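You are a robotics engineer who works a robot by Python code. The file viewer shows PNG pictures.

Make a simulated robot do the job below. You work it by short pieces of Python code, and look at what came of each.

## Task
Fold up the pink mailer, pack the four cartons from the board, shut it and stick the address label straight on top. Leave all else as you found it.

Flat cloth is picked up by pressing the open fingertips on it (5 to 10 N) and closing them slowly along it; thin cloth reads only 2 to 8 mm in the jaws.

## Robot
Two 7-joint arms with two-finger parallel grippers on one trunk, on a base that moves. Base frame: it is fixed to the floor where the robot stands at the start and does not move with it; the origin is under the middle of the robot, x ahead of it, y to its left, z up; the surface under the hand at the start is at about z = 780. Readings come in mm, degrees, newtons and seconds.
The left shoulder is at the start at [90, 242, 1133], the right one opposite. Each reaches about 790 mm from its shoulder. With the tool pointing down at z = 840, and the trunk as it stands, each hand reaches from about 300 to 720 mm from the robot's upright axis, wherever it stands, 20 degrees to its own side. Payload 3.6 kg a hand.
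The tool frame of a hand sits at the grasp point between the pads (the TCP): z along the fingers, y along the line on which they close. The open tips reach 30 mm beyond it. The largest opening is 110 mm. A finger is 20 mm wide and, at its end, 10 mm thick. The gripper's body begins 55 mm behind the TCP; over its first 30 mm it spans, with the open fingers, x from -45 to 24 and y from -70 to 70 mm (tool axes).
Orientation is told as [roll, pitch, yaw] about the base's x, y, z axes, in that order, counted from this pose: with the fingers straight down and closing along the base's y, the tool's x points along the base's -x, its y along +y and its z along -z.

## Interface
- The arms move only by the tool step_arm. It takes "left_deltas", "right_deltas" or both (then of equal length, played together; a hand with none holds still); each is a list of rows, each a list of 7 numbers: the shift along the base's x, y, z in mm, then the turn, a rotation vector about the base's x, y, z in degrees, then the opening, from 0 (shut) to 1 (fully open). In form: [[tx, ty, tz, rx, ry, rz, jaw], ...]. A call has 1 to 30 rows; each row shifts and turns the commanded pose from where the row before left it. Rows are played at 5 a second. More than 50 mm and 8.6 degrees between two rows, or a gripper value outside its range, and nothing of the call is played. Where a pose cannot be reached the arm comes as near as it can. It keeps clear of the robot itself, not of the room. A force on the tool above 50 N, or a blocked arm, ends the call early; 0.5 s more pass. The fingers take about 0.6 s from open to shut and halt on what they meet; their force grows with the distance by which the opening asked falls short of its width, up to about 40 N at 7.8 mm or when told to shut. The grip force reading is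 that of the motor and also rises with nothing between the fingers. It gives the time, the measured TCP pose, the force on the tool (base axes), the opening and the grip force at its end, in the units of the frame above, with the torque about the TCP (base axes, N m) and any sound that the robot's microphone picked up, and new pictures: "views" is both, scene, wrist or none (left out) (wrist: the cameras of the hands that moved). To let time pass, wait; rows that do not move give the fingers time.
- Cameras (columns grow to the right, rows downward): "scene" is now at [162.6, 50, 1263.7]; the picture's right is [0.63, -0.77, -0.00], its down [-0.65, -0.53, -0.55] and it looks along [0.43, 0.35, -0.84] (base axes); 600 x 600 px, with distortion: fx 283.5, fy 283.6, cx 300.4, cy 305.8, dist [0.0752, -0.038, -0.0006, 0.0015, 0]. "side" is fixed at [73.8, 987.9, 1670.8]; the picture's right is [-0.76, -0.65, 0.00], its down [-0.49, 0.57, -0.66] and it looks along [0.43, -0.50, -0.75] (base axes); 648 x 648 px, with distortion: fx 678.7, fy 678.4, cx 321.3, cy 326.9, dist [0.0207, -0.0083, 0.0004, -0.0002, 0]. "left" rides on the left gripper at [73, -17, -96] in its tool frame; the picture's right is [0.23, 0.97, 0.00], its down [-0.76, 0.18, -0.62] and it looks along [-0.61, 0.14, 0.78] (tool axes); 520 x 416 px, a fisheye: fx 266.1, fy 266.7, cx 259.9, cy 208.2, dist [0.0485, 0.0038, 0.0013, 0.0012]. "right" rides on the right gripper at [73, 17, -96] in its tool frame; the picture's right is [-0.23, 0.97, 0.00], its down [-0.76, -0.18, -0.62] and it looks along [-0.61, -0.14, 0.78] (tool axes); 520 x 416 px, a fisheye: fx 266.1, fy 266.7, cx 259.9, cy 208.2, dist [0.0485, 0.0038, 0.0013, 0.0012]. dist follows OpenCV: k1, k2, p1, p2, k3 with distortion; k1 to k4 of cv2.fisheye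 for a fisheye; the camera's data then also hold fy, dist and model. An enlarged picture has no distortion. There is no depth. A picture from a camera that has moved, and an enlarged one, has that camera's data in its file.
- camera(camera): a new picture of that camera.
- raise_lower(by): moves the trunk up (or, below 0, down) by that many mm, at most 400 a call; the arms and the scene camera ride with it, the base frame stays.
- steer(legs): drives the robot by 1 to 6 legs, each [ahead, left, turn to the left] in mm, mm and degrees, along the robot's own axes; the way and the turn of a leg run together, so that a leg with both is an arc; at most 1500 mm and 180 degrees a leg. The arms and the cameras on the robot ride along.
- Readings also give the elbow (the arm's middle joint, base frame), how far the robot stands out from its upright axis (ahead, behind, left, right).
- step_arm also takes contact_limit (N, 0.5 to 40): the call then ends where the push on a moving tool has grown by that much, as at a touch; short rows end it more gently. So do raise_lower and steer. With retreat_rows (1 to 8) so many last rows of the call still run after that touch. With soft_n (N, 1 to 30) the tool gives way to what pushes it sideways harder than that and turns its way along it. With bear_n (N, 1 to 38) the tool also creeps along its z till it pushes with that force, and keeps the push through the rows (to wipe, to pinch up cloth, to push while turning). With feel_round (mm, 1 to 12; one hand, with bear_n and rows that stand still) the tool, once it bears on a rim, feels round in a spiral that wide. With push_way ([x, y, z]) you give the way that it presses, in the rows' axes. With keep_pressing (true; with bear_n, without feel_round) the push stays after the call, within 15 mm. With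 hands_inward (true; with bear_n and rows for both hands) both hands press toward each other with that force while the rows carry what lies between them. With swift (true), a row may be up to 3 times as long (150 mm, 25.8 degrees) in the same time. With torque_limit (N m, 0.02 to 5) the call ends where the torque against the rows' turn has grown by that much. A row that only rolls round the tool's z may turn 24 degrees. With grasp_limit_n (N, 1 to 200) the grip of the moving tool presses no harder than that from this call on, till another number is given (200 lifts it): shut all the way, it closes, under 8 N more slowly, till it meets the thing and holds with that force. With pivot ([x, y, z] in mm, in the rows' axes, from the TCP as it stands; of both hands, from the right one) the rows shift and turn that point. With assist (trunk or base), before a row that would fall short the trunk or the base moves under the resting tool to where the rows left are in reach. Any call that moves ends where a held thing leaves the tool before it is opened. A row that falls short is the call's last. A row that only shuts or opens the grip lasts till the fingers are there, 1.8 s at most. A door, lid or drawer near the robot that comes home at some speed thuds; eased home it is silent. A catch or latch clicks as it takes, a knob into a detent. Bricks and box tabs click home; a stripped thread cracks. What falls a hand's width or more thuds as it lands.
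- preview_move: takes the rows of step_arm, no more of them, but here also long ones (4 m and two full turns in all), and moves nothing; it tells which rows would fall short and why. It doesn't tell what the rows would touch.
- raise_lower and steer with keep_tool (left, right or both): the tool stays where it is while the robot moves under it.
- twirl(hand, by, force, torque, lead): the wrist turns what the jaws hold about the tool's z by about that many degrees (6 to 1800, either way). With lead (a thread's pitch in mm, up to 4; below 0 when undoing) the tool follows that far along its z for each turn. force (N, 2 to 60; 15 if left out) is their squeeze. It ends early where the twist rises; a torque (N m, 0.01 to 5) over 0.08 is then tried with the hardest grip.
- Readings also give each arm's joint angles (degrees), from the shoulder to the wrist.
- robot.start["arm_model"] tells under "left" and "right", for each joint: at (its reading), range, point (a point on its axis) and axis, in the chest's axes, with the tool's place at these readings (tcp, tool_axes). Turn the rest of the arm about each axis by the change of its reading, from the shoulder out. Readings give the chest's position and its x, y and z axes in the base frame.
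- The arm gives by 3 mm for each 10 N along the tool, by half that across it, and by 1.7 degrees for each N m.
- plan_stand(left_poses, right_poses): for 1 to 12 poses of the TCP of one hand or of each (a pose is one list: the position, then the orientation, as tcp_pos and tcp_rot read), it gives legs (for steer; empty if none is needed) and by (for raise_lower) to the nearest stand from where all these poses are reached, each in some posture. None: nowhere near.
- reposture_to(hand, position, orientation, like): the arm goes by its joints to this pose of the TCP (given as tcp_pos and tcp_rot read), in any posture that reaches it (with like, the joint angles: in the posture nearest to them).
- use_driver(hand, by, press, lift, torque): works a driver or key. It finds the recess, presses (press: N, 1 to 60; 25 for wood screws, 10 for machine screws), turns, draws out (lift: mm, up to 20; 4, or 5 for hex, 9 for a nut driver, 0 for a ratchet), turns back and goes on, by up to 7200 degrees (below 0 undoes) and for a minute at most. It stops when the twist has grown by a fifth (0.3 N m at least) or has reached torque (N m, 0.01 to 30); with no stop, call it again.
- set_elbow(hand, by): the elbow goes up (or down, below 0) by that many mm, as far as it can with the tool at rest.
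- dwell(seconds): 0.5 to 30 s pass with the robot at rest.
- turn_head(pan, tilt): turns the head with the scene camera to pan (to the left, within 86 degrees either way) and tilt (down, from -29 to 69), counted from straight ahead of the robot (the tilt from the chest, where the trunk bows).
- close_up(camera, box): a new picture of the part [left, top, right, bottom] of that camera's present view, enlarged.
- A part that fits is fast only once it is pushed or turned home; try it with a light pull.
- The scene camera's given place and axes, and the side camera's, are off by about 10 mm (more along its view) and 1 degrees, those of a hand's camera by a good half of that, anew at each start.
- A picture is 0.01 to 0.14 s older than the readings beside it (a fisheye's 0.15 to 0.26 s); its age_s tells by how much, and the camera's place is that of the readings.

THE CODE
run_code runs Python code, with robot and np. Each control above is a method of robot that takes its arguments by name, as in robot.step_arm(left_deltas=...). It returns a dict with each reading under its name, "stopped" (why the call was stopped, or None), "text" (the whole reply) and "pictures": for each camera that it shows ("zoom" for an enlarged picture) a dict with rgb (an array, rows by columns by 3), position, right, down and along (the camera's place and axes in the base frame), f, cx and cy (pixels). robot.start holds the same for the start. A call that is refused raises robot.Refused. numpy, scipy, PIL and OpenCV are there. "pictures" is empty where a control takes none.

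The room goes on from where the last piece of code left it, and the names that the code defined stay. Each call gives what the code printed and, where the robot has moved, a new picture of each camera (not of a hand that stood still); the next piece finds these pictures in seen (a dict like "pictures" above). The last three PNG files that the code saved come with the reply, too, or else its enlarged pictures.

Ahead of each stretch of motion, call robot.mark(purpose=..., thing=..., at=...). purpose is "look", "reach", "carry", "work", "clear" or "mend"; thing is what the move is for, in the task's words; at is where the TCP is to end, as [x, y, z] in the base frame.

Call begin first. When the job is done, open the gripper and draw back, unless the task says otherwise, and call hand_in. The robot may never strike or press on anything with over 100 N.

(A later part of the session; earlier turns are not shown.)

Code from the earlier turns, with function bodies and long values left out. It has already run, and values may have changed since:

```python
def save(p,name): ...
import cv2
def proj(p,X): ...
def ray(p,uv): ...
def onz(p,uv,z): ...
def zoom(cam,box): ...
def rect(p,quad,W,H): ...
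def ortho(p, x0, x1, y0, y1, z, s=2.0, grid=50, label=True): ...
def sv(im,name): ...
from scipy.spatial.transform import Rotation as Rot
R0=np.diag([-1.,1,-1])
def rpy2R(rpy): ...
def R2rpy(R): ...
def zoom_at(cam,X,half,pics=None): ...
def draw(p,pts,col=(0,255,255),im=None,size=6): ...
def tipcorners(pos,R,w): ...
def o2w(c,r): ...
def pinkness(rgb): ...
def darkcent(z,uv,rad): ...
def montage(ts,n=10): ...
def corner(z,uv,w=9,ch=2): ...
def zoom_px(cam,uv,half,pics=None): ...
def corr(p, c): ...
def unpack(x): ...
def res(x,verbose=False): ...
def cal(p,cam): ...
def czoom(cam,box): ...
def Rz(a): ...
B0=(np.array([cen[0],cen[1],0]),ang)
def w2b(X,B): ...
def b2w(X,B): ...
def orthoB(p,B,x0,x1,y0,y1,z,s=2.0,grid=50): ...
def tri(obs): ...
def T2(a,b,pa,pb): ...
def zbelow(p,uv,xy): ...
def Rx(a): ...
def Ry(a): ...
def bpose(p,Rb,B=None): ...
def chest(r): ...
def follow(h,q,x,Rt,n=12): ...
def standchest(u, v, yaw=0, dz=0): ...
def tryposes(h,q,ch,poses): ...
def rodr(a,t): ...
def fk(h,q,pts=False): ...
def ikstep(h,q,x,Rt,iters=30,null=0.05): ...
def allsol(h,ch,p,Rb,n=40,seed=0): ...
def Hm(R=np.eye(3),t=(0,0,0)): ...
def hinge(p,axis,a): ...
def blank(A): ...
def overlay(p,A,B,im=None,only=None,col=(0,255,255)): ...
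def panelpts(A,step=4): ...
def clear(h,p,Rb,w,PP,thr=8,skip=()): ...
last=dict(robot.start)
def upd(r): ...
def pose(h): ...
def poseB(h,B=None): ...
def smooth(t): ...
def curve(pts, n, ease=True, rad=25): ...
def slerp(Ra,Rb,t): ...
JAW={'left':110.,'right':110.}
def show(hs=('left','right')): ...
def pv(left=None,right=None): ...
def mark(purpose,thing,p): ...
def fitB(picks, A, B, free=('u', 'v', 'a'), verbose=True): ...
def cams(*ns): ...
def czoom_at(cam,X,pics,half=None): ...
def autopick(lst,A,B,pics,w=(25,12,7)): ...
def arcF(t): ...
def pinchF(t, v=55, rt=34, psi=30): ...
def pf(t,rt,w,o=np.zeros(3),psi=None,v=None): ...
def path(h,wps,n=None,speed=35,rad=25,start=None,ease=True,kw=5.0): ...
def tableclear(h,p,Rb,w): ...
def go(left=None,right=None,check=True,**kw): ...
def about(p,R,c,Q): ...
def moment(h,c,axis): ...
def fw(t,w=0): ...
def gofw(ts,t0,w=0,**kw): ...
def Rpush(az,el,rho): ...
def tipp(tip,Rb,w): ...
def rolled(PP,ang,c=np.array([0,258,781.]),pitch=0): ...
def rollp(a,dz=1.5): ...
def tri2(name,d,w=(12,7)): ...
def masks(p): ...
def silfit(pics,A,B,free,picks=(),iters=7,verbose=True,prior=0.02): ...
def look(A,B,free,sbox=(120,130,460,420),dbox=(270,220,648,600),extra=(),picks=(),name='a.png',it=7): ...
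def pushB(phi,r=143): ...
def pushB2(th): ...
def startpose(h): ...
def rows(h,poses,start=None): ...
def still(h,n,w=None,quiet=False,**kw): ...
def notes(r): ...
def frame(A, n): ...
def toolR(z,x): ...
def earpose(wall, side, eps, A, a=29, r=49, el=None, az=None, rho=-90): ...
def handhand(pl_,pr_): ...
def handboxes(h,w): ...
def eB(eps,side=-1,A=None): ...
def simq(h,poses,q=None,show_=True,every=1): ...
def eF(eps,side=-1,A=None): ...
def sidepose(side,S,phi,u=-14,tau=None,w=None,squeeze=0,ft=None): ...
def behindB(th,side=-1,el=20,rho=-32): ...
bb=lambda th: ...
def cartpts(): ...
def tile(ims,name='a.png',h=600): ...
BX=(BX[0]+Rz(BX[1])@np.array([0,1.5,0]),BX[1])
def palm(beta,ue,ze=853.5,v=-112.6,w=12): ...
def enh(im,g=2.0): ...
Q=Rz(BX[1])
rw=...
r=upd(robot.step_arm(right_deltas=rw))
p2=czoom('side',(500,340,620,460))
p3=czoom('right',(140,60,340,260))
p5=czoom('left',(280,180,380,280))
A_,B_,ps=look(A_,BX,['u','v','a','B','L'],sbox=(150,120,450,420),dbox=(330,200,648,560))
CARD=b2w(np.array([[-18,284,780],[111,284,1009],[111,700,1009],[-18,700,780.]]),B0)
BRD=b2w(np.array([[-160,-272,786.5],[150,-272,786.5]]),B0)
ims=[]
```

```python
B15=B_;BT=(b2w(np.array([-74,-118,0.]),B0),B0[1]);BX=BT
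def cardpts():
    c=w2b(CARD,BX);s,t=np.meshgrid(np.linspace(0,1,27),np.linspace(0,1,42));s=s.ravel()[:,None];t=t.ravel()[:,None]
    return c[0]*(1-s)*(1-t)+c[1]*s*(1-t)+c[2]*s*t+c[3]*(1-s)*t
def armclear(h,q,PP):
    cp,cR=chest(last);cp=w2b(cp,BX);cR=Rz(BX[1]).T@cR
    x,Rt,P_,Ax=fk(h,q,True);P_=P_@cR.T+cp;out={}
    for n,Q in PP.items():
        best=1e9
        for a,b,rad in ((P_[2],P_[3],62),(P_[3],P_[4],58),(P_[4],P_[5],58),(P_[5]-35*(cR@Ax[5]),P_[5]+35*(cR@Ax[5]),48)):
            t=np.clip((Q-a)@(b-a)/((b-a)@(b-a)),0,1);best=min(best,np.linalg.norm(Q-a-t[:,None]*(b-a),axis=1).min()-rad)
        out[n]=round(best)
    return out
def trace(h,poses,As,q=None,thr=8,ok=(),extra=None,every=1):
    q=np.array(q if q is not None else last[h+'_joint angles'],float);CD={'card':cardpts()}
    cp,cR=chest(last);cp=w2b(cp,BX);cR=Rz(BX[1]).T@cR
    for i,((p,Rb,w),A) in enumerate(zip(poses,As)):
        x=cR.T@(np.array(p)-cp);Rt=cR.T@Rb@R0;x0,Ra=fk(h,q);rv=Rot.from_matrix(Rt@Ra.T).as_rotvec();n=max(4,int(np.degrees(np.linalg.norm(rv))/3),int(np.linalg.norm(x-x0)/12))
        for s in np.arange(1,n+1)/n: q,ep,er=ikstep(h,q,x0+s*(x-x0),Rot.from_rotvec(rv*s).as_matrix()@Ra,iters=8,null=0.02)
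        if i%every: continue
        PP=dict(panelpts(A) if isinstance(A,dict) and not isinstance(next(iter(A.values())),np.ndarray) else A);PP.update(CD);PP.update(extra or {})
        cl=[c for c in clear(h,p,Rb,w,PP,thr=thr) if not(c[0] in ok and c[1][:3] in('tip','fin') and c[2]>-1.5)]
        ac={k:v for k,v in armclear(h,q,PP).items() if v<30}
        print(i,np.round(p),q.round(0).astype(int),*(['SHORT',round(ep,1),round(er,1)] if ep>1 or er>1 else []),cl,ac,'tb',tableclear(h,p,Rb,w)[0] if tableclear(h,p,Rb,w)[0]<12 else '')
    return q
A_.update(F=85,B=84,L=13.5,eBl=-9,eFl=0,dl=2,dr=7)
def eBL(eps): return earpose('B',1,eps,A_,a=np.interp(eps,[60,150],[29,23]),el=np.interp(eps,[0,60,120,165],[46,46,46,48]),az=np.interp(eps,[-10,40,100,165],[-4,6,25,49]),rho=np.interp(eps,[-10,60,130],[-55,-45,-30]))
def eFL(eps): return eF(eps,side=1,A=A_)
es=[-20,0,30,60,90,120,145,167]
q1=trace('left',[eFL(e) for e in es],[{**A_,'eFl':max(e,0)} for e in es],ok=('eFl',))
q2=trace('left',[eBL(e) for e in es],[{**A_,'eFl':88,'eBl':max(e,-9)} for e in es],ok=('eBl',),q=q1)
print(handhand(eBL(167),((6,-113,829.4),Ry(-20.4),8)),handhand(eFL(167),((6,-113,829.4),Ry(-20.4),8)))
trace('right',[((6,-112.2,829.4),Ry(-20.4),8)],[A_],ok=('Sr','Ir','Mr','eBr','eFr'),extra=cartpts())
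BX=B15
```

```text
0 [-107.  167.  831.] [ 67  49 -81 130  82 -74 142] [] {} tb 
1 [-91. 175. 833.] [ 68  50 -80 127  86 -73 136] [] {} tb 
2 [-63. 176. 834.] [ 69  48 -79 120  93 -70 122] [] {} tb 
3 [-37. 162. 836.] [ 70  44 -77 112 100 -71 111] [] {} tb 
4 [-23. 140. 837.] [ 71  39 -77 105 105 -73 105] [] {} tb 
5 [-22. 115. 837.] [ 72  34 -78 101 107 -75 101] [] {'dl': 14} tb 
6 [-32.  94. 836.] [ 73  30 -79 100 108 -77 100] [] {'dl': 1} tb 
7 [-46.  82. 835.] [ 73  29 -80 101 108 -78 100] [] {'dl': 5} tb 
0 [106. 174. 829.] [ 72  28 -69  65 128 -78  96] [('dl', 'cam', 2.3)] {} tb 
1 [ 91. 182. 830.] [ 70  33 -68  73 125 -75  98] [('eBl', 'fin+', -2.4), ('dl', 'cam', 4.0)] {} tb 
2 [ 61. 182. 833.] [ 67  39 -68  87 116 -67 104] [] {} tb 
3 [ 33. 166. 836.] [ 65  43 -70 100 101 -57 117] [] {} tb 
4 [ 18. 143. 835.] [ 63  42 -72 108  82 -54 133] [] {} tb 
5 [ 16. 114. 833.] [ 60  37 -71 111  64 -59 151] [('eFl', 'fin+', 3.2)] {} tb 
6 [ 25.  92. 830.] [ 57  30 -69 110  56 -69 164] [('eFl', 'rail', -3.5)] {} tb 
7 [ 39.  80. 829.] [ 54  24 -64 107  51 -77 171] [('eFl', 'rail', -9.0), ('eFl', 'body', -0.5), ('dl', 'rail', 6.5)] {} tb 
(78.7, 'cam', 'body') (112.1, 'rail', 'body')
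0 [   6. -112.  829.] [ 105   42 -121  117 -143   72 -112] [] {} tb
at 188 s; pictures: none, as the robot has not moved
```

```python
BX=BT
def eBL(eps): return earpose('B',1,eps,A_,a=np.interp(eps,[60,150],[29,23]),el=np.interp(eps,[0,60,120,165],[42,44,47,50]),az=np.interp(eps,[-10,40,100,165],[-9,4,25,42]),rho=np.interp(eps,[-10,60,130],[-62,-40,-8]))
def eFL(eps): return earpose('F',1,eps,A_,a=26,el=np.interp(eps,[0,60,120,165],[60,58,57,58]),az=np.interp(eps,[-10,40,110,165],[12,6,0,-3]),rho=-12)
es=[-25,-9,15,40,65,90,120,145,167]
q1=trace('left',[eBL(e) for e in es],[{**A_,'eBl':max(e,-9)} for e in es],ok=('eBl',),q=[72,28,-69,65,128,-78,96])
es=[-20,0,30,60,90,120,145,167]
q2=trace('left',[eFL(e) for e in es],[{**A_,'eBl':85,'eFl':max(e,0)} for e in es],ok=('eFl',),q=q1)
ss=[(22,0),(42,0),(66,0),(88,0),(90,22),(90,50),(90,78),(90,114),(90,150),(90,171)]
q3=trace('left',[sidepose(1,*s) for s in ss],[{**A_,'eBl':88,'eFl':88,'Sl':s[0],'Ml':s[1]/2,'Il':s[1]/2} for s in ss],ok=('Sl','Il','Ml'),q=q2)
q4=trace('left',[palm(33,-32,v=112.6)],[{**A_,'eBl':88,'eFl':88,'Sl':90,'Ml':72,'Il':108}],ok=('Sl','Il','Ml'),q=q3,thr=0)
BX=B15
```

```text
0 [111. 173. 827.] [ 72  24 -66  56 135 -85  94] [] {'card': 29} tb 
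1 [100. 180. 828.] [ 70  27 -65  61 134 -85  96] [('eBl', 'fin+', -3.5)] {'card': 27} tb 
2 [ 78. 185. 830.] [ 66  34 -64  76 126 -76  97] [] {} tb 
3 [ 52. 179. 833.] [ 62  40 -63  89 116 -67 100] [] {} tb 
4 [ 30. 163. 835.] [ 60  42 -65 100 100 -59 109] [] {} tb 
5 [ 18. 143. 835.] [ 59  41 -67 108  83 -57 119] [] {} tb 
6 [ 17. 113. 833.] [ 59  36 -69 110  68 -61 127] [] {} tb 
7 [ 26.  94. 831.] [ 59  31 -69 108  62 -67 134] [] {} tb 
8 [ 38.  81. 830.] [ 59  26 -68 105  59 -72 141] [('L', 'rail', 5.0), ('dl', 'rail', 7.5)] {'dl': 24} tb 
0 [-105.  169.  831.] [ 58  49 -72 130  82 -77 120] [] {} tb 
1 [-91. 176. 832.] [ 59  49 -71 127  86 -76 115] [] {} tb 
2 [-64. 177. 834.] [ 61  48 -70 120  92 -75 105] [] {} tb 
3 [-39. 163. 836.] [ 63  44 -69 113  96 -76  99] [] {} tb 
4 [-25. 140. 837.] [ 65  39 -70 108  98 -77  97] [] {} tb 
5 [-24. 115. 837.] [ 65  34 -71 106  98 -78  96] [] {'dl': 28} tb 
6 [-34.  95. 836.] [ 66  32 -72 106  97 -78  99] [] {'dl': 22} tb 
7 [-51.  83. 835.] [ 66  30 -73 108  95 -79 102] [] {} tb 
0 [-16. 260. 842.] [ 51  58 -55 106 118 -65  49] [('Il', 'tip-', -4.9)] {} tb 
1 [-16. 237. 881.] [ 58  56 -58 112 114 -70  63] [] {} tb 
2 [-17. 192. 916.] [ 69  49 -63 117 106 -79  84] [] {} tb 
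3 [-18. 148. 927.] [ 77  40 -69 117 102 -88 100] [] {} tb 
4 [-19. 133. 919.] [ 77  37 -71 118  97 -88 104] [] {} tb 
5 [-20. 124. 900.] [ 75  36 -72 118  91 -87 106] [] {} tb 
6 [-21. 105. 883.] [ 73  32 -74 117  84 -87 109] [('eFl', 'tip+', 3.8)] {} tb 
7 [-21. 102. 859.] [ 75  28 -79 114  84 -93 113] [('eFl', 'tip+', 3.4)] {} tb 
8 [-21. 103. 843.] [  80   21  -86  108   89 -106  120] [('eFl', 'tip+', 3.0), ('eFl', 'fin+', 4.5)] {} tb 
9 [-21. 109. 837.] [  81   20  -89  107   91 -109  122] [('eFl', 'tip+', 2.7), ('eFl', 'fin+', 2.7)] {} tb 
0 [ 18. 113. 820.] [  77   21  -92  108   65 -105  123] [] {} tb 9.6
at 188 s; pictures: none, as the robot has not moved
```

```python
mark('reach','right side wall of the pink mailer',(6,-112.5,829))
d=Rz(BX[1])@np.array([0,-0.7,0]);JAW['right']=0
r=upd(robot.step_arm(right_deltas=[[*d,0,0,0,0],[0,0,0,0,0,0,0]],grasp_limit_n=32));print(r['stopped'],notes(r));show()
pG,RG=poseB('right');print(pG)
BX=BT
def eBL(eps): return earpose('B',1,eps,A_,a=np.interp(eps,[60,150],[29,23]),el=np.interp(eps,[0,60,120,165],[43,44,47,48]),az=np.interp(eps,[-10,40,100,165],[-6,4,25,48]),rho=np.interp(eps,[-10,60,130],[-58,-40,-8]))
def RL(az,el,rho): return Rz(az)@Rx(-(90-el))@Rz(-rho)
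pl0,Rl0=poseB('left');zl=(Rl0@R0)[:,2];print(pl0,zl)
w1=(pl0-62*zl,Rl0,14)
seg0=[(pl0,Rl0,14),(pl0-14*zl,Rl0,14),(pl0-38*zl,Rl0,14)]
wps=[(pl0-75*zl,slerp(Rl0,RL(20,58,10),0.1),14),tipp((-40,215,885),RL(22,58,-5),0),tipp((55,203,848),RL(14,53,-45),0),tipp((112,199,826),RL(4,48,-56),0),eBL(-26)]
seg1=path('left',wps,n=24,rad=[20,40,30,22],start=seg0[-1])
seg1=[(p,R,14 if i<3 else 0) for i,(p,R,w) in enumerate(seg1)]
PL=seg0+seg1;print(len(PL))
pr0,Rr0=poseB('right')
tt=np.r_[np.zeros(4),smooth(np.arange(1,10)/9)]
PR=[(pr0+(pG-pr0)*t+[0,0,2*np.sin(np.pi*t)],slerp(Rr0,RG,t),0) for t in tt]
def moved(A,pr,Rr): 
    Qm=Rr@RG.T;return {k:(v-pG)@Qm.T+pr for k,v in panelpts(A).items()}
As=[moved(A_,*PR[min(i,len(PR)-1)][:2]) for i in range(len(PL))]
q=trace('left',PL,As,thr=9);pv(left=PL,right=PR)
print([c for c in clear('right',*PR[-1][:2],9,cartpts(),thr=40)])
```

```text
None []
left pos [-75.2  46.9 835.5] rpy [  4.1 -34.5 -92.3] F [-0.6 -1.   4.2] T [ 0.3  -0.14  0.14] w 2.6 g 40.5 q [ 72.  52. -85. 122.  95. -61. -14.]
right pos [   6.4 -113.1  829.7] rpy [  0.1 -20.4  -0.3] F [1.6 2.  3.5] T [ 0.13  0.1  -0.02] w 8.9 g 28.1 q [ 101.   20. -115.  112. -146.   85.  -99.]
[   6.45 -113.13  829.7 ]
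[-83.9  176.27 835.5 ] [ 0.01 -0.57 -0.82]
30
0 [-84. 176. 836.] [ 72  52 -84 122  95 -61 -14] [('F', 'tip+', 6.4), ('F', 'fin+', 6.8), ('F', 'tip-', 6.9), ('F', 'fin-', 6.4)] {} tb 
1 [-84. 184. 847.] [ 73  54 -84 123  98 -62 -14] [('F', 'tip+', 6.7), ('F', 'fin+', 7.2), ('F', 'tip-', 6.6), ('F', 'fin-', 6.4)] {} tb 
2 [-84. 198. 867.] [ 75  57 -82 125 102 -64 -15] [('F', 'tip+', 7.3), ('F', 'fin+', 8.5), ('F', 'tip-', 6.4), ('F', 'fin-', 7.4)] {} tb 
3 [-84. 205. 877.] [ 76  59 -82 126 104 -64 -12] [('F', 'tip+', 7.1), ('F', 'tip-', 6.5)] {} tb 
4 [-83. 214. 890.] [ 77  61 -81 127 106 -65  -9] [] {} tb 
5 [-79. 218. 896.] [ 78  61 -81 127 108 -65  -6] [] {} tb 
6 [-78. 219. 897.] [ 78  62 -81 127 107 -64   1] [] {} tb 
7 [-77. 220. 898.] [ 78  62 -81 127 106 -63   7] [] {} tb 
8 [-75. 221. 899.] [ 79  63 -81 128 105 -63  13] [] {} tb 
9 [-74. 222. 900.] [ 79  63 -81 128 104 -62  20] [] {} tb 
10 [-72. 222. 901.] [ 79  63 -82 128 103 -61  28] [] {} tb 
11 [-69. 223. 902.] [ 79  63 -82 128 102 -61  36] [] {} tb 
12 [-67. 224. 903.] [ 80  63 -82 128 101 -61  45] [] {} tb 
13 [-64. 225. 904.] [ 80  63 -82 128 100 -61  54] [] {} tb 
14 [-59. 226. 905.] [ 81  63 -83 128 100 -61  62] [] {} tb 
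15 [-55. 227. 906.] [ 82  63 -83 128  99 -62  71] [] {} tb 
16 [-51. 227. 907.] [ 82  62 -83 128  98 -62  81] [] {} tb 
17 [-47. 228. 907.] [ 83  62 -83 127  98 -63  90] [] {} tb 
18 [-43. 228. 907.] [ 83  61 -84 127  97 -64  99] [] {} tb 
19 [-39. 228. 906.] [ 84  60 -84 126  97 -65 107] [] {} tb 
20 [-29. 228. 904.] [ 84  59 -84 123  99 -65 112] [] {} tb 
21 [-10. 226. 896.] [ 83  57 -84 118 102 -63 114] [] {} tb 
22 [ 10. 224. 888.] [ 83  55 -84 112 105 -62 115] [] {} tb 
23 [ 28. 223. 881.] [ 82  52 -83 106 108 -61 117] [] {} tb 
24 [ 43. 222. 875.] [ 81  50 -83 102 111 -60 119] [] {} tb 
25 [ 68. 220. 865.] [ 80  46 -81  92 117 -62 112] [] {} tb 
26 [ 94. 219. 855.] [ 78  41 -79  81 125 -66 105] [] {'card': 29} tb 
27 [109. 208. 844.] [ 77  35 -76  71 131 -71  99] [] {'card': 16} tb 
28 [111. 188. 835.] [ 75  31 -74  65 134 -75  95] [('eBl', 'fin+', 6.4)] {'card': 28} tb 
29 [111. 172. 827.] [ 74  27 -72  60 135 -78  92] [('eBl', 'fin+', 5.5)] {} tb 
preview 30 every row is in reach
[]
at 189 s; pictures: scene, right, side
```

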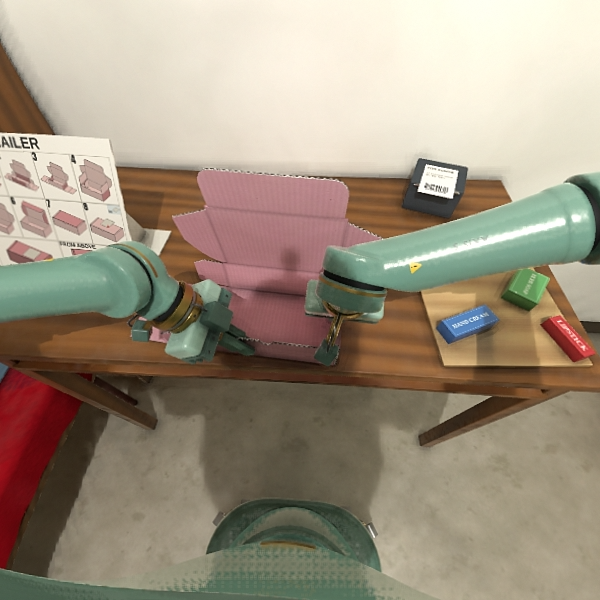

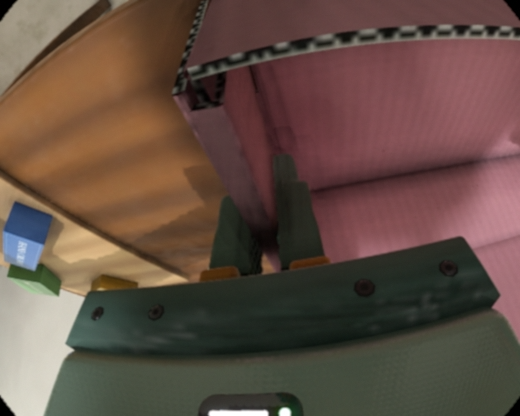

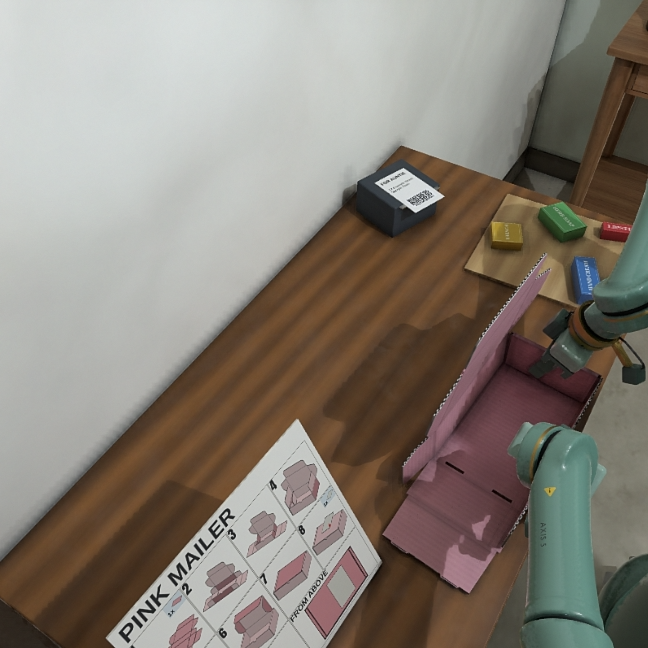

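```python
mark('carry','pink mailer',pG)
r=go(left=PL[:22],right=PR)
A_,B_,ps=look(A_,BX,['u','v','a','B','L','F','eBl','eFl','Sl'],sbox=(190,120,490,420),dbox=(330,160,648,520));print(w2b(B_[0],BX),B_[1]-BX[1])
```

```text
t 193.8 stopped None ["left joints allow a turn about the tool's z of: [290.0, -60.0]", "right joints allow a turn about the tool's z of: [310.0, -80.0]"]
left pos [ -8.8 225.2 893.6] rpy [-31.7  11.6  35.6] F [-0.5 -0.1  1. ] T [-0.    0.04  0.02] w 0.0 g 31.1 q [ 85.  57. -86. 117. 102. -61. 113.]
right pos [   6.5 -113.3  829.6] rpy [  0.2 -20.7  -0.1] F [0.1 0.6 0.8] T [0.08 0.16 0.07] w 8.9 g 27.9 q [ 105.   42. -120.  117. -144.   72. -113.]
fit {'u': -0.3, 'v': 0.2, 'a': -0.3, 'B': 82.4, 'L': 15.1, 'F': 88.3, 'eBl': -7.7, 'eFl': -2.8, 'Sl': 0.3} sd [0.1 0.1 0.  0.2 0.3 0.2 0.5 2.6 0.1] med 0.68 B in B0 [ -74.3 -117.8    0. ] -0.31
[-0.35  0.24  0.  ] -0.3082915648064706
at 194 s; pictures: scene, right, left, side, a.png
```

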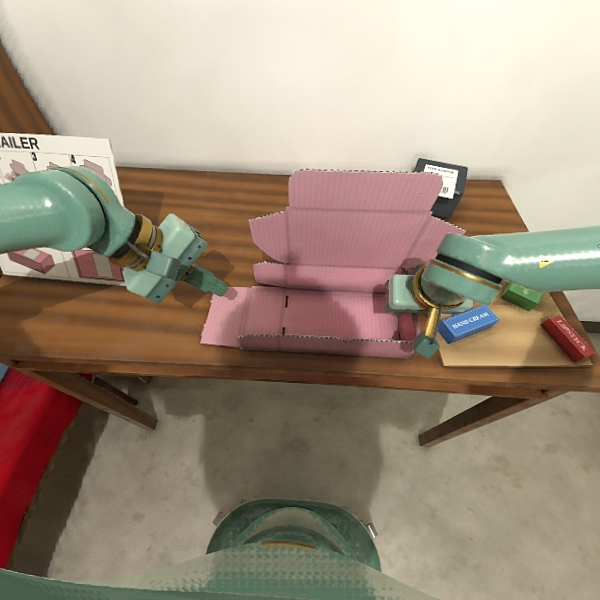

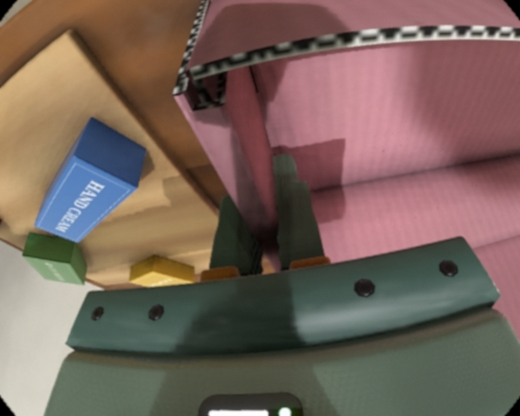

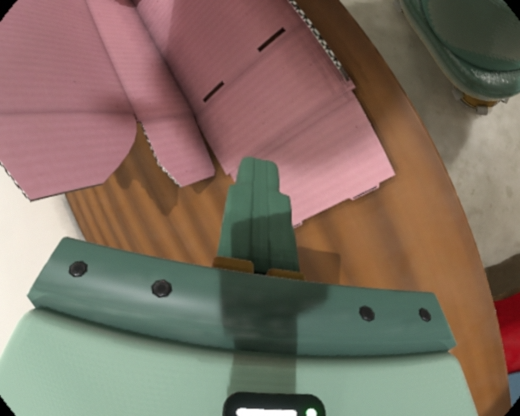

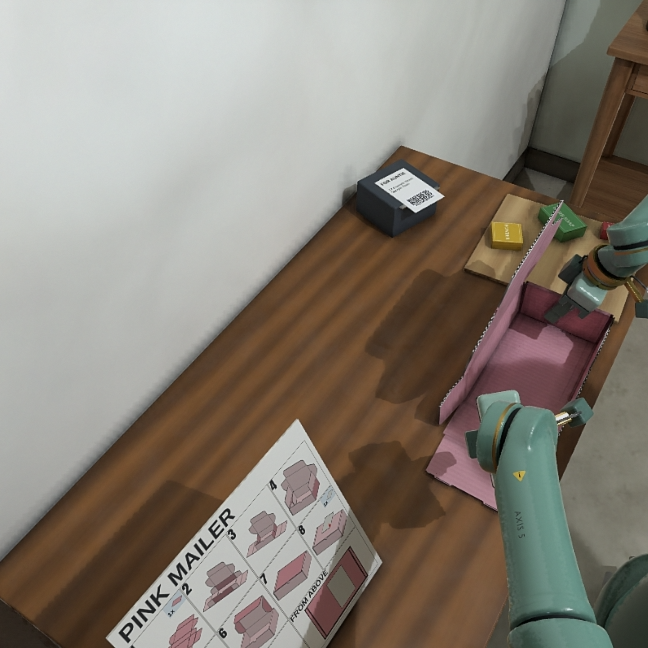

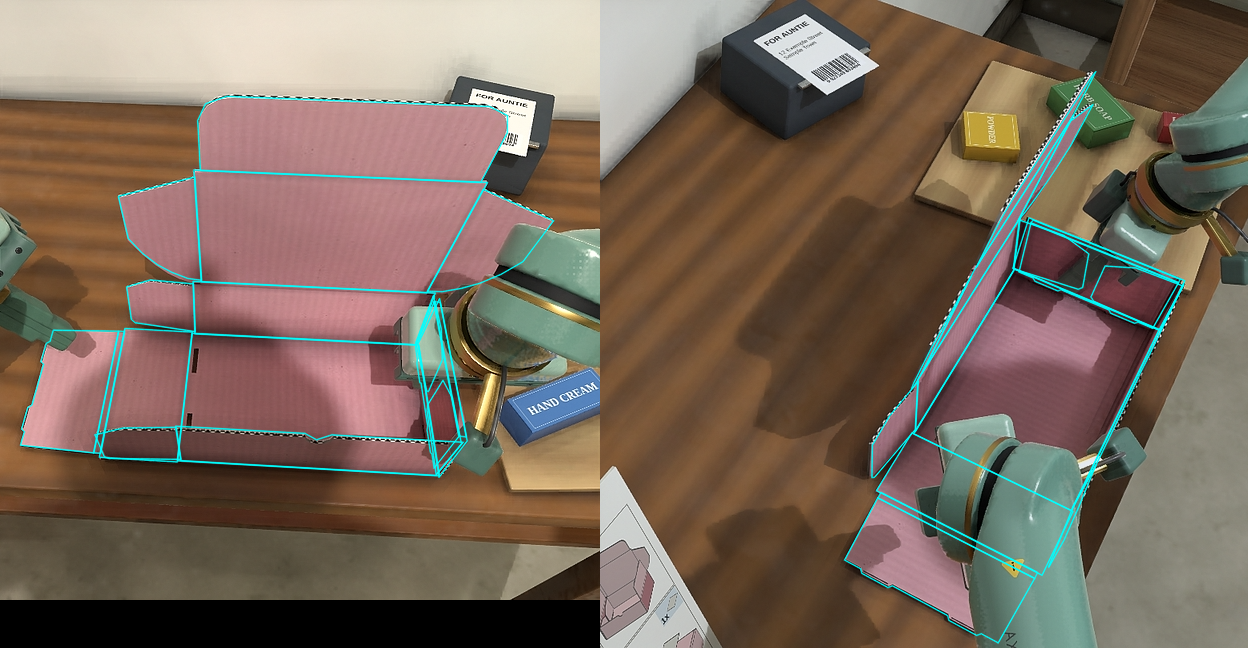

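```python
BX=B_;pG,RG=poseB('right');A_.update(eFl=0,Sl=0)
def eBL(eps): return earpose('B',1,eps,A_,a=np.interp(eps,[60,150],[29,23]),el=np.interp(eps,[-25,0,60,120,165],[47,45,44,47,48]),az=np.interp(eps,[-10,40,100,165],[-3,5,25,48]),rho=np.interp(eps,[-10,60,130],[-55,-38,-8]))
seg=path('left',[tipp((58,201,848),RL(15,55,-45),0),tipp((113,198,826),RL(10,54,-52),0),eBL(-28)],n=8,rad=[30,22])
es=[-14,2,18,35,52,69,86,103,119,134,148,159,167,167]
sw=[eBL(e) for e in es]
q=trace('left',seg+sw,[A_]*len(seg)+[{**A_,'eBl':max(e,-8)} for e in es],ok=('eBl',),thr=8)
pv(left=seg+sw)
```

```text
0 [  2. 224. 890.] [ 85  55 -86 114 104 -61 114] [] {} tb 
1 [ 18. 222. 885.] [ 85  53 -86 110 106 -61 116] [] {} tb 
2 [ 36. 220. 878.] [ 84  51 -86 104 108 -61 119] [] {} tb 
3 [ 59. 218. 870.] [ 84  47 -86  97 112 -61 119] [] {} tb 
4 [ 92. 216. 857.] [ 83  42 -84  85 118 -64 113] [] {} tb 
5 [109. 202. 844.] [ 80  36 -82  75 124 -67 105] [] {} tb 
6 [111. 183. 834.] [ 78  31 -79  69 129 -71  98] [('dl', 'cam', 2.9)] {} tb 
7 [111. 170. 828.] [ 76  28 -76  64 131 -74  94] [('dl', 'cam', -2.1)] {} tb 
8 [102. 177. 828.] [ 75  30 -75  67 131 -74  94] [('eBl', 'fin+', -2.1), ('dl', 'cam', 1.3)] {} tb 
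9 [ 89. 183. 830.] [ 72  34 -73  73 128 -71  94] [('eBl', 'fin+', -2.2)] {} tb 
10 [ 74. 185. 831.] [ 70  38 -72  80 124 -67  94] [] {} tb 
11 [ 57. 181. 834.] [ 68  40 -72  88 119 -63  96] [] {} tb 
12 [ 40. 172. 835.] [ 67  43 -73  95 110 -56 101] [] {} tb 
13 [ 29. 161. 836.] [ 66  44 -74 102  99 -51 108] [] {} tb 
14 [ 20. 147. 836.] [ 66  43 -75 106  86 -50 116] [] {} tb 
15 [ 16. 131. 836.] [ 65  41 -76 109  74 -52 125] [] {} tb 
16 [ 17. 114. 835.] [ 65  38 -76 110  66 -57 132] [] {} tb 
17 [ 22. 100. 833.] [ 64  34 -75 110  60 -61 137] [] {} tb 
18 [ 27.  91. 831.] [ 62  31 -74 109  56 -66 144] [] {} tb 
19 [ 33.  84. 830.] [ 60  28 -72 108  54 -71 149] [] {} tb 
20 [ 38.  80. 830.] [ 58  26 -70 107  52 -73 151] [] {} tb 
21 [ 38.  80. 830.] [ 57  26 -68 107  52 -74 149] [] {} tb 
preview 22 every row is in reach
at 194 s; pictures: scene, side
```

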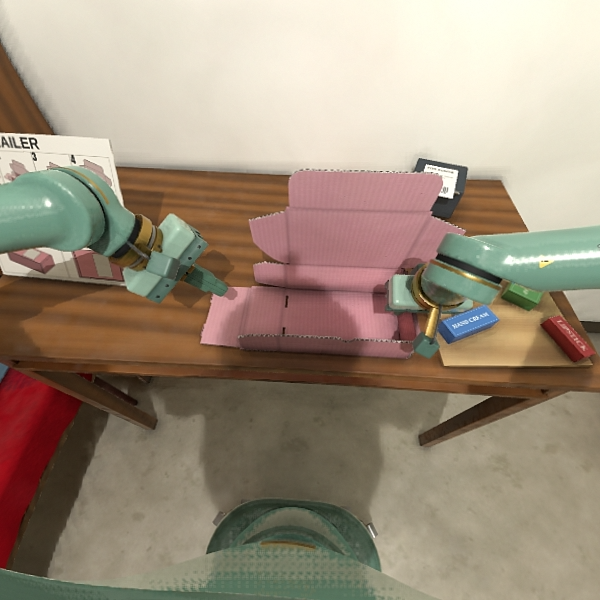

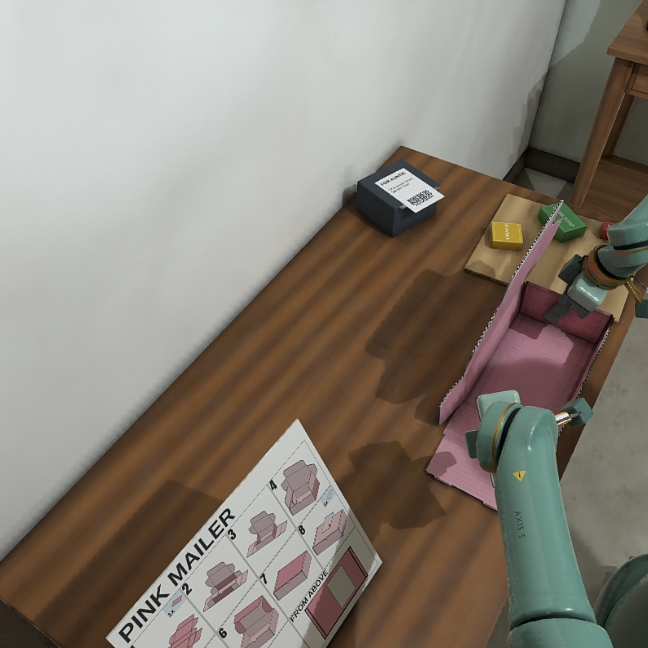

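```python
for rho0,el0 in ((-35,45),(-25,44),(-30,42),(-20,41)):
    def eBL(eps): return earpose('B',1,eps,A_,a=np.interp(eps,[60,150],[29,23]),el=np.interp(eps,[-25,0,60,120,165],[el0,el0-1,43,47,48]),az=np.interp(eps,[-10,40,100,165],[-3,5,25,48]),rho=np.interp(eps,[-10,60,130],[rho0,rho0*0.9,-8]))
    print(rho0,el0)
    q=trace('left',[eBL(e) for e in (-28,-14,2,18,35)],[{**A_,'eBl':max(e,-8)} for e in (-28,-14,2,18,35)],ok=('eBl',),thr=14,q=[76,28,-76,64,131,-74,94])
```

```text
-35 45
0 [112. 170. 827.] [ 72  27 -70  63 129 -77  74] [('dl', 'cam', 11.8)] {} tb 
1 [103. 177. 828.] [ 71  30 -68  66 129 -77  75] [] {} tb 
2 [ 89. 183. 829.] [ 69  33 -67  73 126 -74  77] [] {} tb 
3 [ 73. 184. 831.] [ 67  37 -67  81 123 -70  80] [] {} tb 
4 [ 56. 181. 833.] [ 65  40 -67  88 118 -65  85] [] {} tb 
-25 44
0 [112. 170. 826.] [ 71  27 -66  62 128 -79  64] [] {} tb 
1 [102. 178. 828.] [ 69  29 -65  66 128 -78  65] [] {} tb 
2 [ 88. 183. 829.] [ 67  33 -64  73 126 -75  67] [] {} tb 
3 [ 72. 184. 831.] [ 65  37 -64  81 122 -71  71] [] {} tb 
4 [ 55. 180. 833.] [ 63  39 -64  88 117 -67  76] [] {} tb 
-30 42
0 [112. 171. 826.] [ 70  27 -66  61 131 -78  66] [] {} tb 
1 [103. 178. 827.] [ 69  29 -65  65 130 -78  67] [('card', 'wrist', 12.5)] {} tb 
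2 [ 88. 184. 828.] [ 66  33 -64  72 128 -75  70] [] {'card': 29} tb 
3 [ 72. 185. 831.] [ 64  37 -64  80 123 -70  74] [] {} tb 
4 [ 55. 181. 833.] [ 63  40 -64  88 118 -66  79] [] {} tb 
-20 41
0 [112. 171. 825.] [ 69  26 -63  61 130 -80  56] [] {} tb 
1 [102. 179. 826.] [ 67  29 -62  65 129 -79  57] [('card', 'wrist', 9.8)] {'card': 28} tb 
2 [ 87. 184. 828.] [ 64  33 -61  72 127 -76  60] [] {'card': 27} tb 
3 [ 71. 185. 830.] [ 62  36 -61  80 122 -72  65] [] {} tb 
4 [ 56. 181. 833.] [ 61  39 -62  87 117 -67  70] [] {} tb
at 194 s; pictures: none, as the robot has not moved
```

```python
rho0,el0=-27,45.5
seg=path('left',[tipp((58,201,848),RL(15,55,-24),0),tipp((113,198,826),RL(10,54,-27),0),eBL(-28)],n=8,rad=[30,22])
sw=[eBL(e) for e in es]
q=trace('left',seg+sw[:4],[A_]*len(seg)+[{**A_,'eBl':max(e,-8)} for e in es],ok=('eBl',),thr=12)
mark('work','back left ear of the pink mailer',sw[-1][0])
r=go(left=seg+sw)
show(['right'])
A2,B2,ps=look({**A_,'eBl':165},BX,['u','v','a','B','L'],sbox=(190,120,490,420),dbox=(330,160,648,520));print(w2b(B2[0],BX),B2[1]-BX[1])
```

```text
0 [  6. 223. 888.] [ 85  55 -86 113 104 -61 110] [] {} tb 
1 [ 29. 221. 881.] [ 84  52 -85 106 107 -61 105] [] {} tb 
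2 [ 55. 218. 871.] [ 83  48 -84  98 111 -62  99] [] {} tb 
3 [ 84. 216. 861.] [ 81  43 -83  88 116 -64  92] [] {} tb 
4 [107. 208. 848.] [ 80  37 -80  78 121 -67  84] [] {} tb 
5 [111. 194. 839.] [ 77  34 -77  72 125 -70  75] [] {} tb 
6 [111. 179. 832.] [ 75  30 -74  67 128 -73  69] [] {} tb 
7 [112. 170. 827.] [ 74  27 -72  63 130 -76  65] [] {} tb 
8 [102. 177. 828.] [ 72  30 -71  67 130 -76  66] [] {} tb 
9 [ 88. 183. 830.] [ 70  34 -70  74 127 -72  69] [] {} tb 
10 [ 72. 184. 832.] [ 68  37 -70  81 123 -68  72] [] {} tb 
11 [ 55. 180. 833.] [ 67  40 -70  88 118 -63  77] [] {} tb 
t 198.4 stopped None ["left joints allow a turn about the tool's z of: [360.0, -60.0]"]
left pos [ 36.7  82.  829. ] rpy [-41.6   5.2  54. ] F [-0.6  0.4  0.3] T [0.   0.01 0.  ] w 0.0 g 30.5 q [ 69.  29. -82. 107.  52. -67. 158.]
right pos [   7.5 -113.8  829.6] rpy [ -0.  -20.5  -0. ] F [ 0.7 -1.   0.9] T [ 0.01 -0.13 -0.12] w 8.9 g 28.6 q [ 105.   42. -120.  117. -144.   72. -112.]
fit {'u': 1.0, 'v': -0.3, 'a': -0.4, 'B': 82.3, 'L': 15.4} sd [0.1 0.2 0.  0.2 0.3] med 0.71 B in B0 [ -73.3 -118.     0. ] -0.67
[ 1.04 -0.27  0.  ] -0.3587731808217054
at 198 s; pictures: scene, left, side, a.png
```

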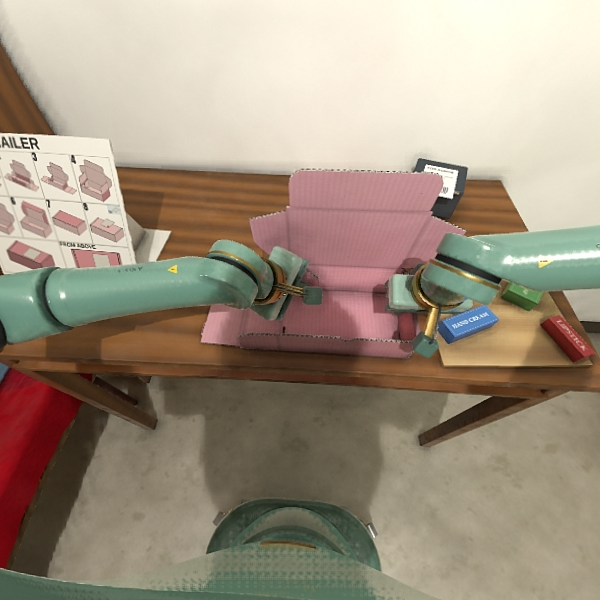

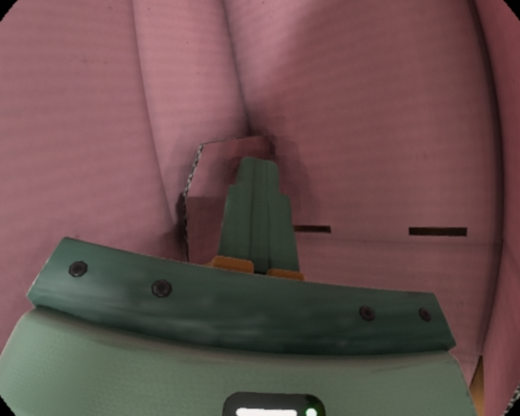

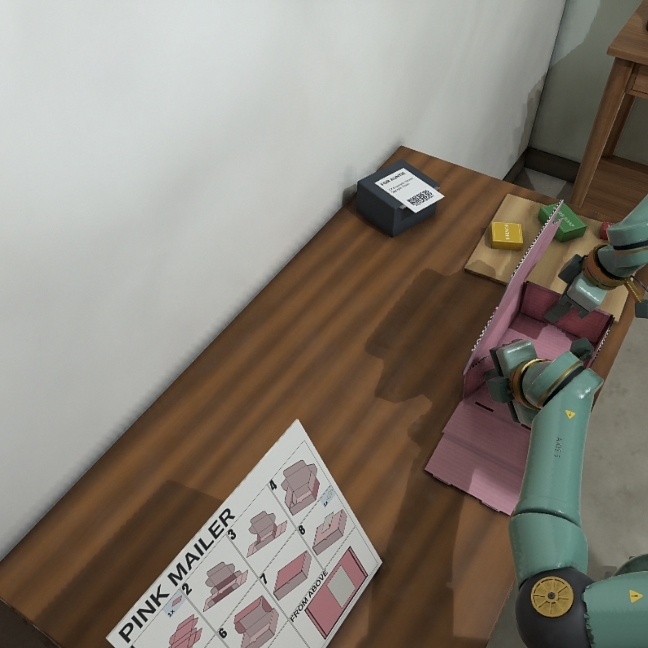

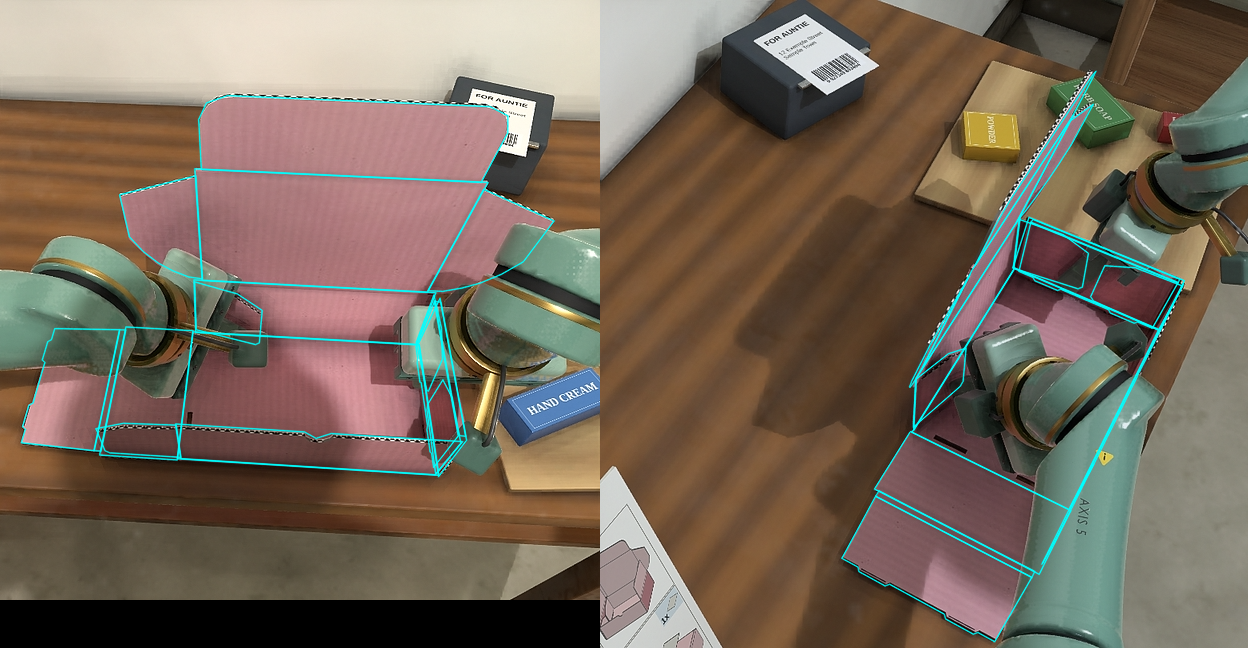

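```python
BX=B2
def eFL(eps): return earpose('F',1,eps,A_,a=26,el=np.interp(eps,[0,60,120,165],[60,58,57,58]),az=np.interp(eps,[-10,40,110,165],[12,6,0,-3]),rho=-12)
seg=path('left',[tipp((18,108,838),RL(36,52,-9),0),tipp((-45,160,872),RL(22,58,-11),0),tipp((-104,166,868),RL(13,60,-12),0),eFL(-24)],n=11,rad=[30,30,24])
es=[-6,12,30,48,66,84,102,119,134,148,159,168,168]
sw=[eFL(e) for e in es]
As=[{**A_,'eBl':e} for e in [160,145,120,100]+[88]*(len(seg)-4)]+[{**A_,'eBl':88,'eFl':max(e,0)} for e in es]
q=trace('left',seg+sw,As,ok=(),thr=7);pv(left=seg+sw)
```

```text
0 [ 28.  92. 837.] [ 68  31 -80 109  56 -67 153] [] {} tb 
1 [ 19. 105. 847.] [ 69  34 -79 112  62 -67 148] [] {} tb 
2 [  7. 121. 860.] [ 70  38 -78 115  68 -68 142] [] {} tb 
3 [-10. 138. 872.] [ 72  42 -78 119  76 -69 137] [] {} tb 
4 [-29. 155. 884.] [ 74  46 -78 123  83 -71 132] [] {} tb 
5 [-50. 170. 893.] [ 76  49 -78 126  90 -73 128] [] {} tb 
6 [-77. 177. 896.] [ 76  52 -78 131  91 -74 126] [] {} tb 
7 [-102.  179.  888.] [ 75  53 -79 134  92 -74 124] [] {} tb 
8 [-107.  174.  866.] [ 72  52 -80 133  87 -72 123] [] {} tb 
9 [-106.  170.  847.] [ 69  51 -81 131  84 -71 121] [] {} tb 
10 [-106.  167.  833.] [ 67  50 -82 129  82 -70 120] [] {} tb 
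11 [-94. 174. 833.] [ 68  51 -81 127  84 -69 116] [('eFl', 'tip-', 6.4), ('eFl', 'fin-', 5.1)] {} tb 
12 [-79. 178. 833.] [ 68  50 -80 123  89 -68 109] [('eFl', 'tip-', 2.0), ('eFl', 'fin-', 2.1)] {} tb 
13 [-62. 177. 834.] [ 69  49 -80 119  93 -68 103] [('eFl', 'tip-', 2.3), ('eFl', 'fin-', 4.3)] {} tb 
14 [-46. 171. 834.] [ 70  47 -79 115  96 -68  98] [('eFl', 'tip-', 2.6), ('eFl', 'fin-', 6.3)] {} tb 
15 [-33. 158. 834.] [ 71  44 -79 111  98 -69  96] [('eFl', 'tip-', 2.6)] {} tb 
16 [-25. 144. 834.] [ 71  40 -79 108  99 -70  94] [('eFl', 'tip-', 1.9)] {} tb 
17 [-22. 130. 834.] [ 72  38 -79 106 100 -70  93] [('eFl', 'tip-', 1.8)] {} tb 
18 [-22. 116. 834.] [ 72  36 -79 105 100 -70  93] [('eFl', 'tip-', 2.0)] {'dl': 28} tb 
19 [-27. 104. 834.] [ 72  34 -79 105  99 -71  95] [('eFl', 'tip+', 6.2), ('eFl', 'tip-', 2.5)] {'dl': 23} tb 
20 [-34.  93. 834.] [ 72  32 -80 105  98 -71  96] [('eFl', 'tip+', 4.5), ('eFl', 'tip-', 1.9), ('eFl', 'fin-', 6.7)] {'dl': 23} tb 
21 [-42.  87. 834.] [ 72  32 -80 106  97 -72  98] [('eFl', 'tip+', 3.2), ('eFl', 'tip-', 1.9), ('eFl', 'fin-', 5.5)] {'dl': 27} tb 
22 [-50.  82. 834.] [ 72  31 -81 108  96 -72  99] [('eFl', 'tip+', 1.7), ('eFl', 'fin+', 4.2), ('eFl', 'tip-', 1.6), ('eFl', 'fin-', 4.2)] {} tb 
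23 [-50.  82. 834.] [ 72  31 -81 108  96 -72 100] [('eFl', 'tip+', 1.7), ('eFl', 'fin+', 4.2), ('eFl', 'tip-', 1.6), ('eFl', 'fin-', 4.2)] {} tb 
preview 24 every row is in reach
at 198 s; pictures: scene, side
```

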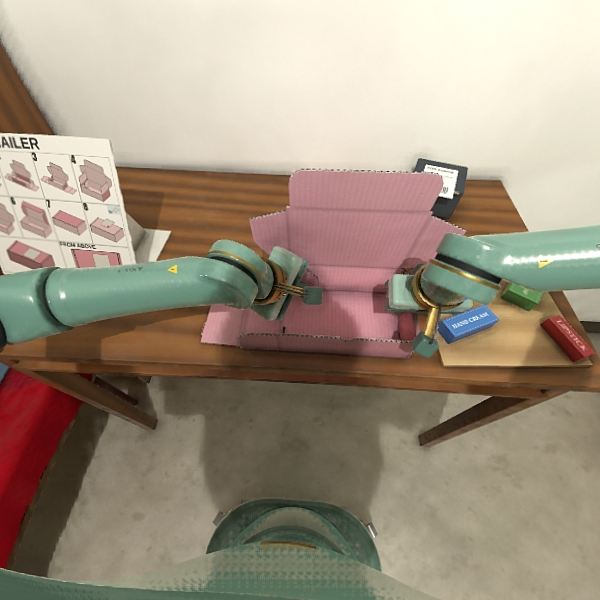

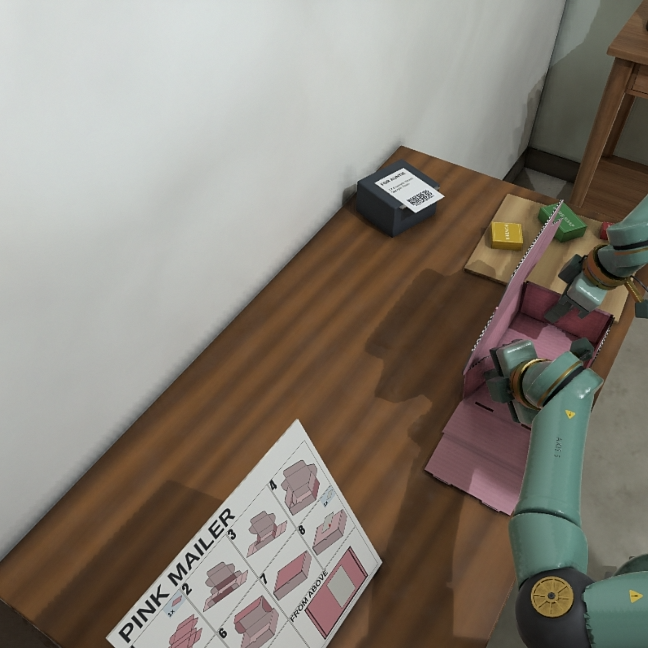

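```python
mark('work','front left ear of the pink mailer',sw[-1][0])
r=go(left=seg+sw)
show(['right'])
A2,B2,ps=look({**A_,'eBl':85,'eFl':165},BX,['u','v','a','B','L','F'],sbox=(190,120,490,420),dbox=(330,160,648,520));print(w2b(B2[0],BX),B2[1]-BX[1])
```

```text
t 203.4 stopped None ["left joints allow a turn about the tool's z of: [270.0, -70.0]"]
left pos [-50.6  82.4 833.7] rpy [-31.9   6.5   7.1] F [ 0.3 -0.2 -0.3] T [-0.01 -0.02  0.03] w 0.0 g 31.0 q [ 78.  32. -88. 107.  97. -65.  98.]
right pos [   6.8 -113.3  829.6] rpy [ -0.  -20.4   0.7] F [-0.5 -1.4  4.2] T [0.02 0.42 0.14] w 8.9 g 28.3 q [ 105.   42. -120.  117. -144.   72. -113.]
fit {'u': -1.2, 'v': 0.4, 'a': 0.3, 'B': 82.0, 'L': 15.7, 'F': 88.9} sd [0.1 0.1 0.  0.2 0.3 0.3] med 0.69 B in B0 [ -74.5 -117.6    0. ] -0.37
[-1.22  0.44  0.  ] 0.3014063865733121
at 203 s; pictures: scene, left, side, a.png
```

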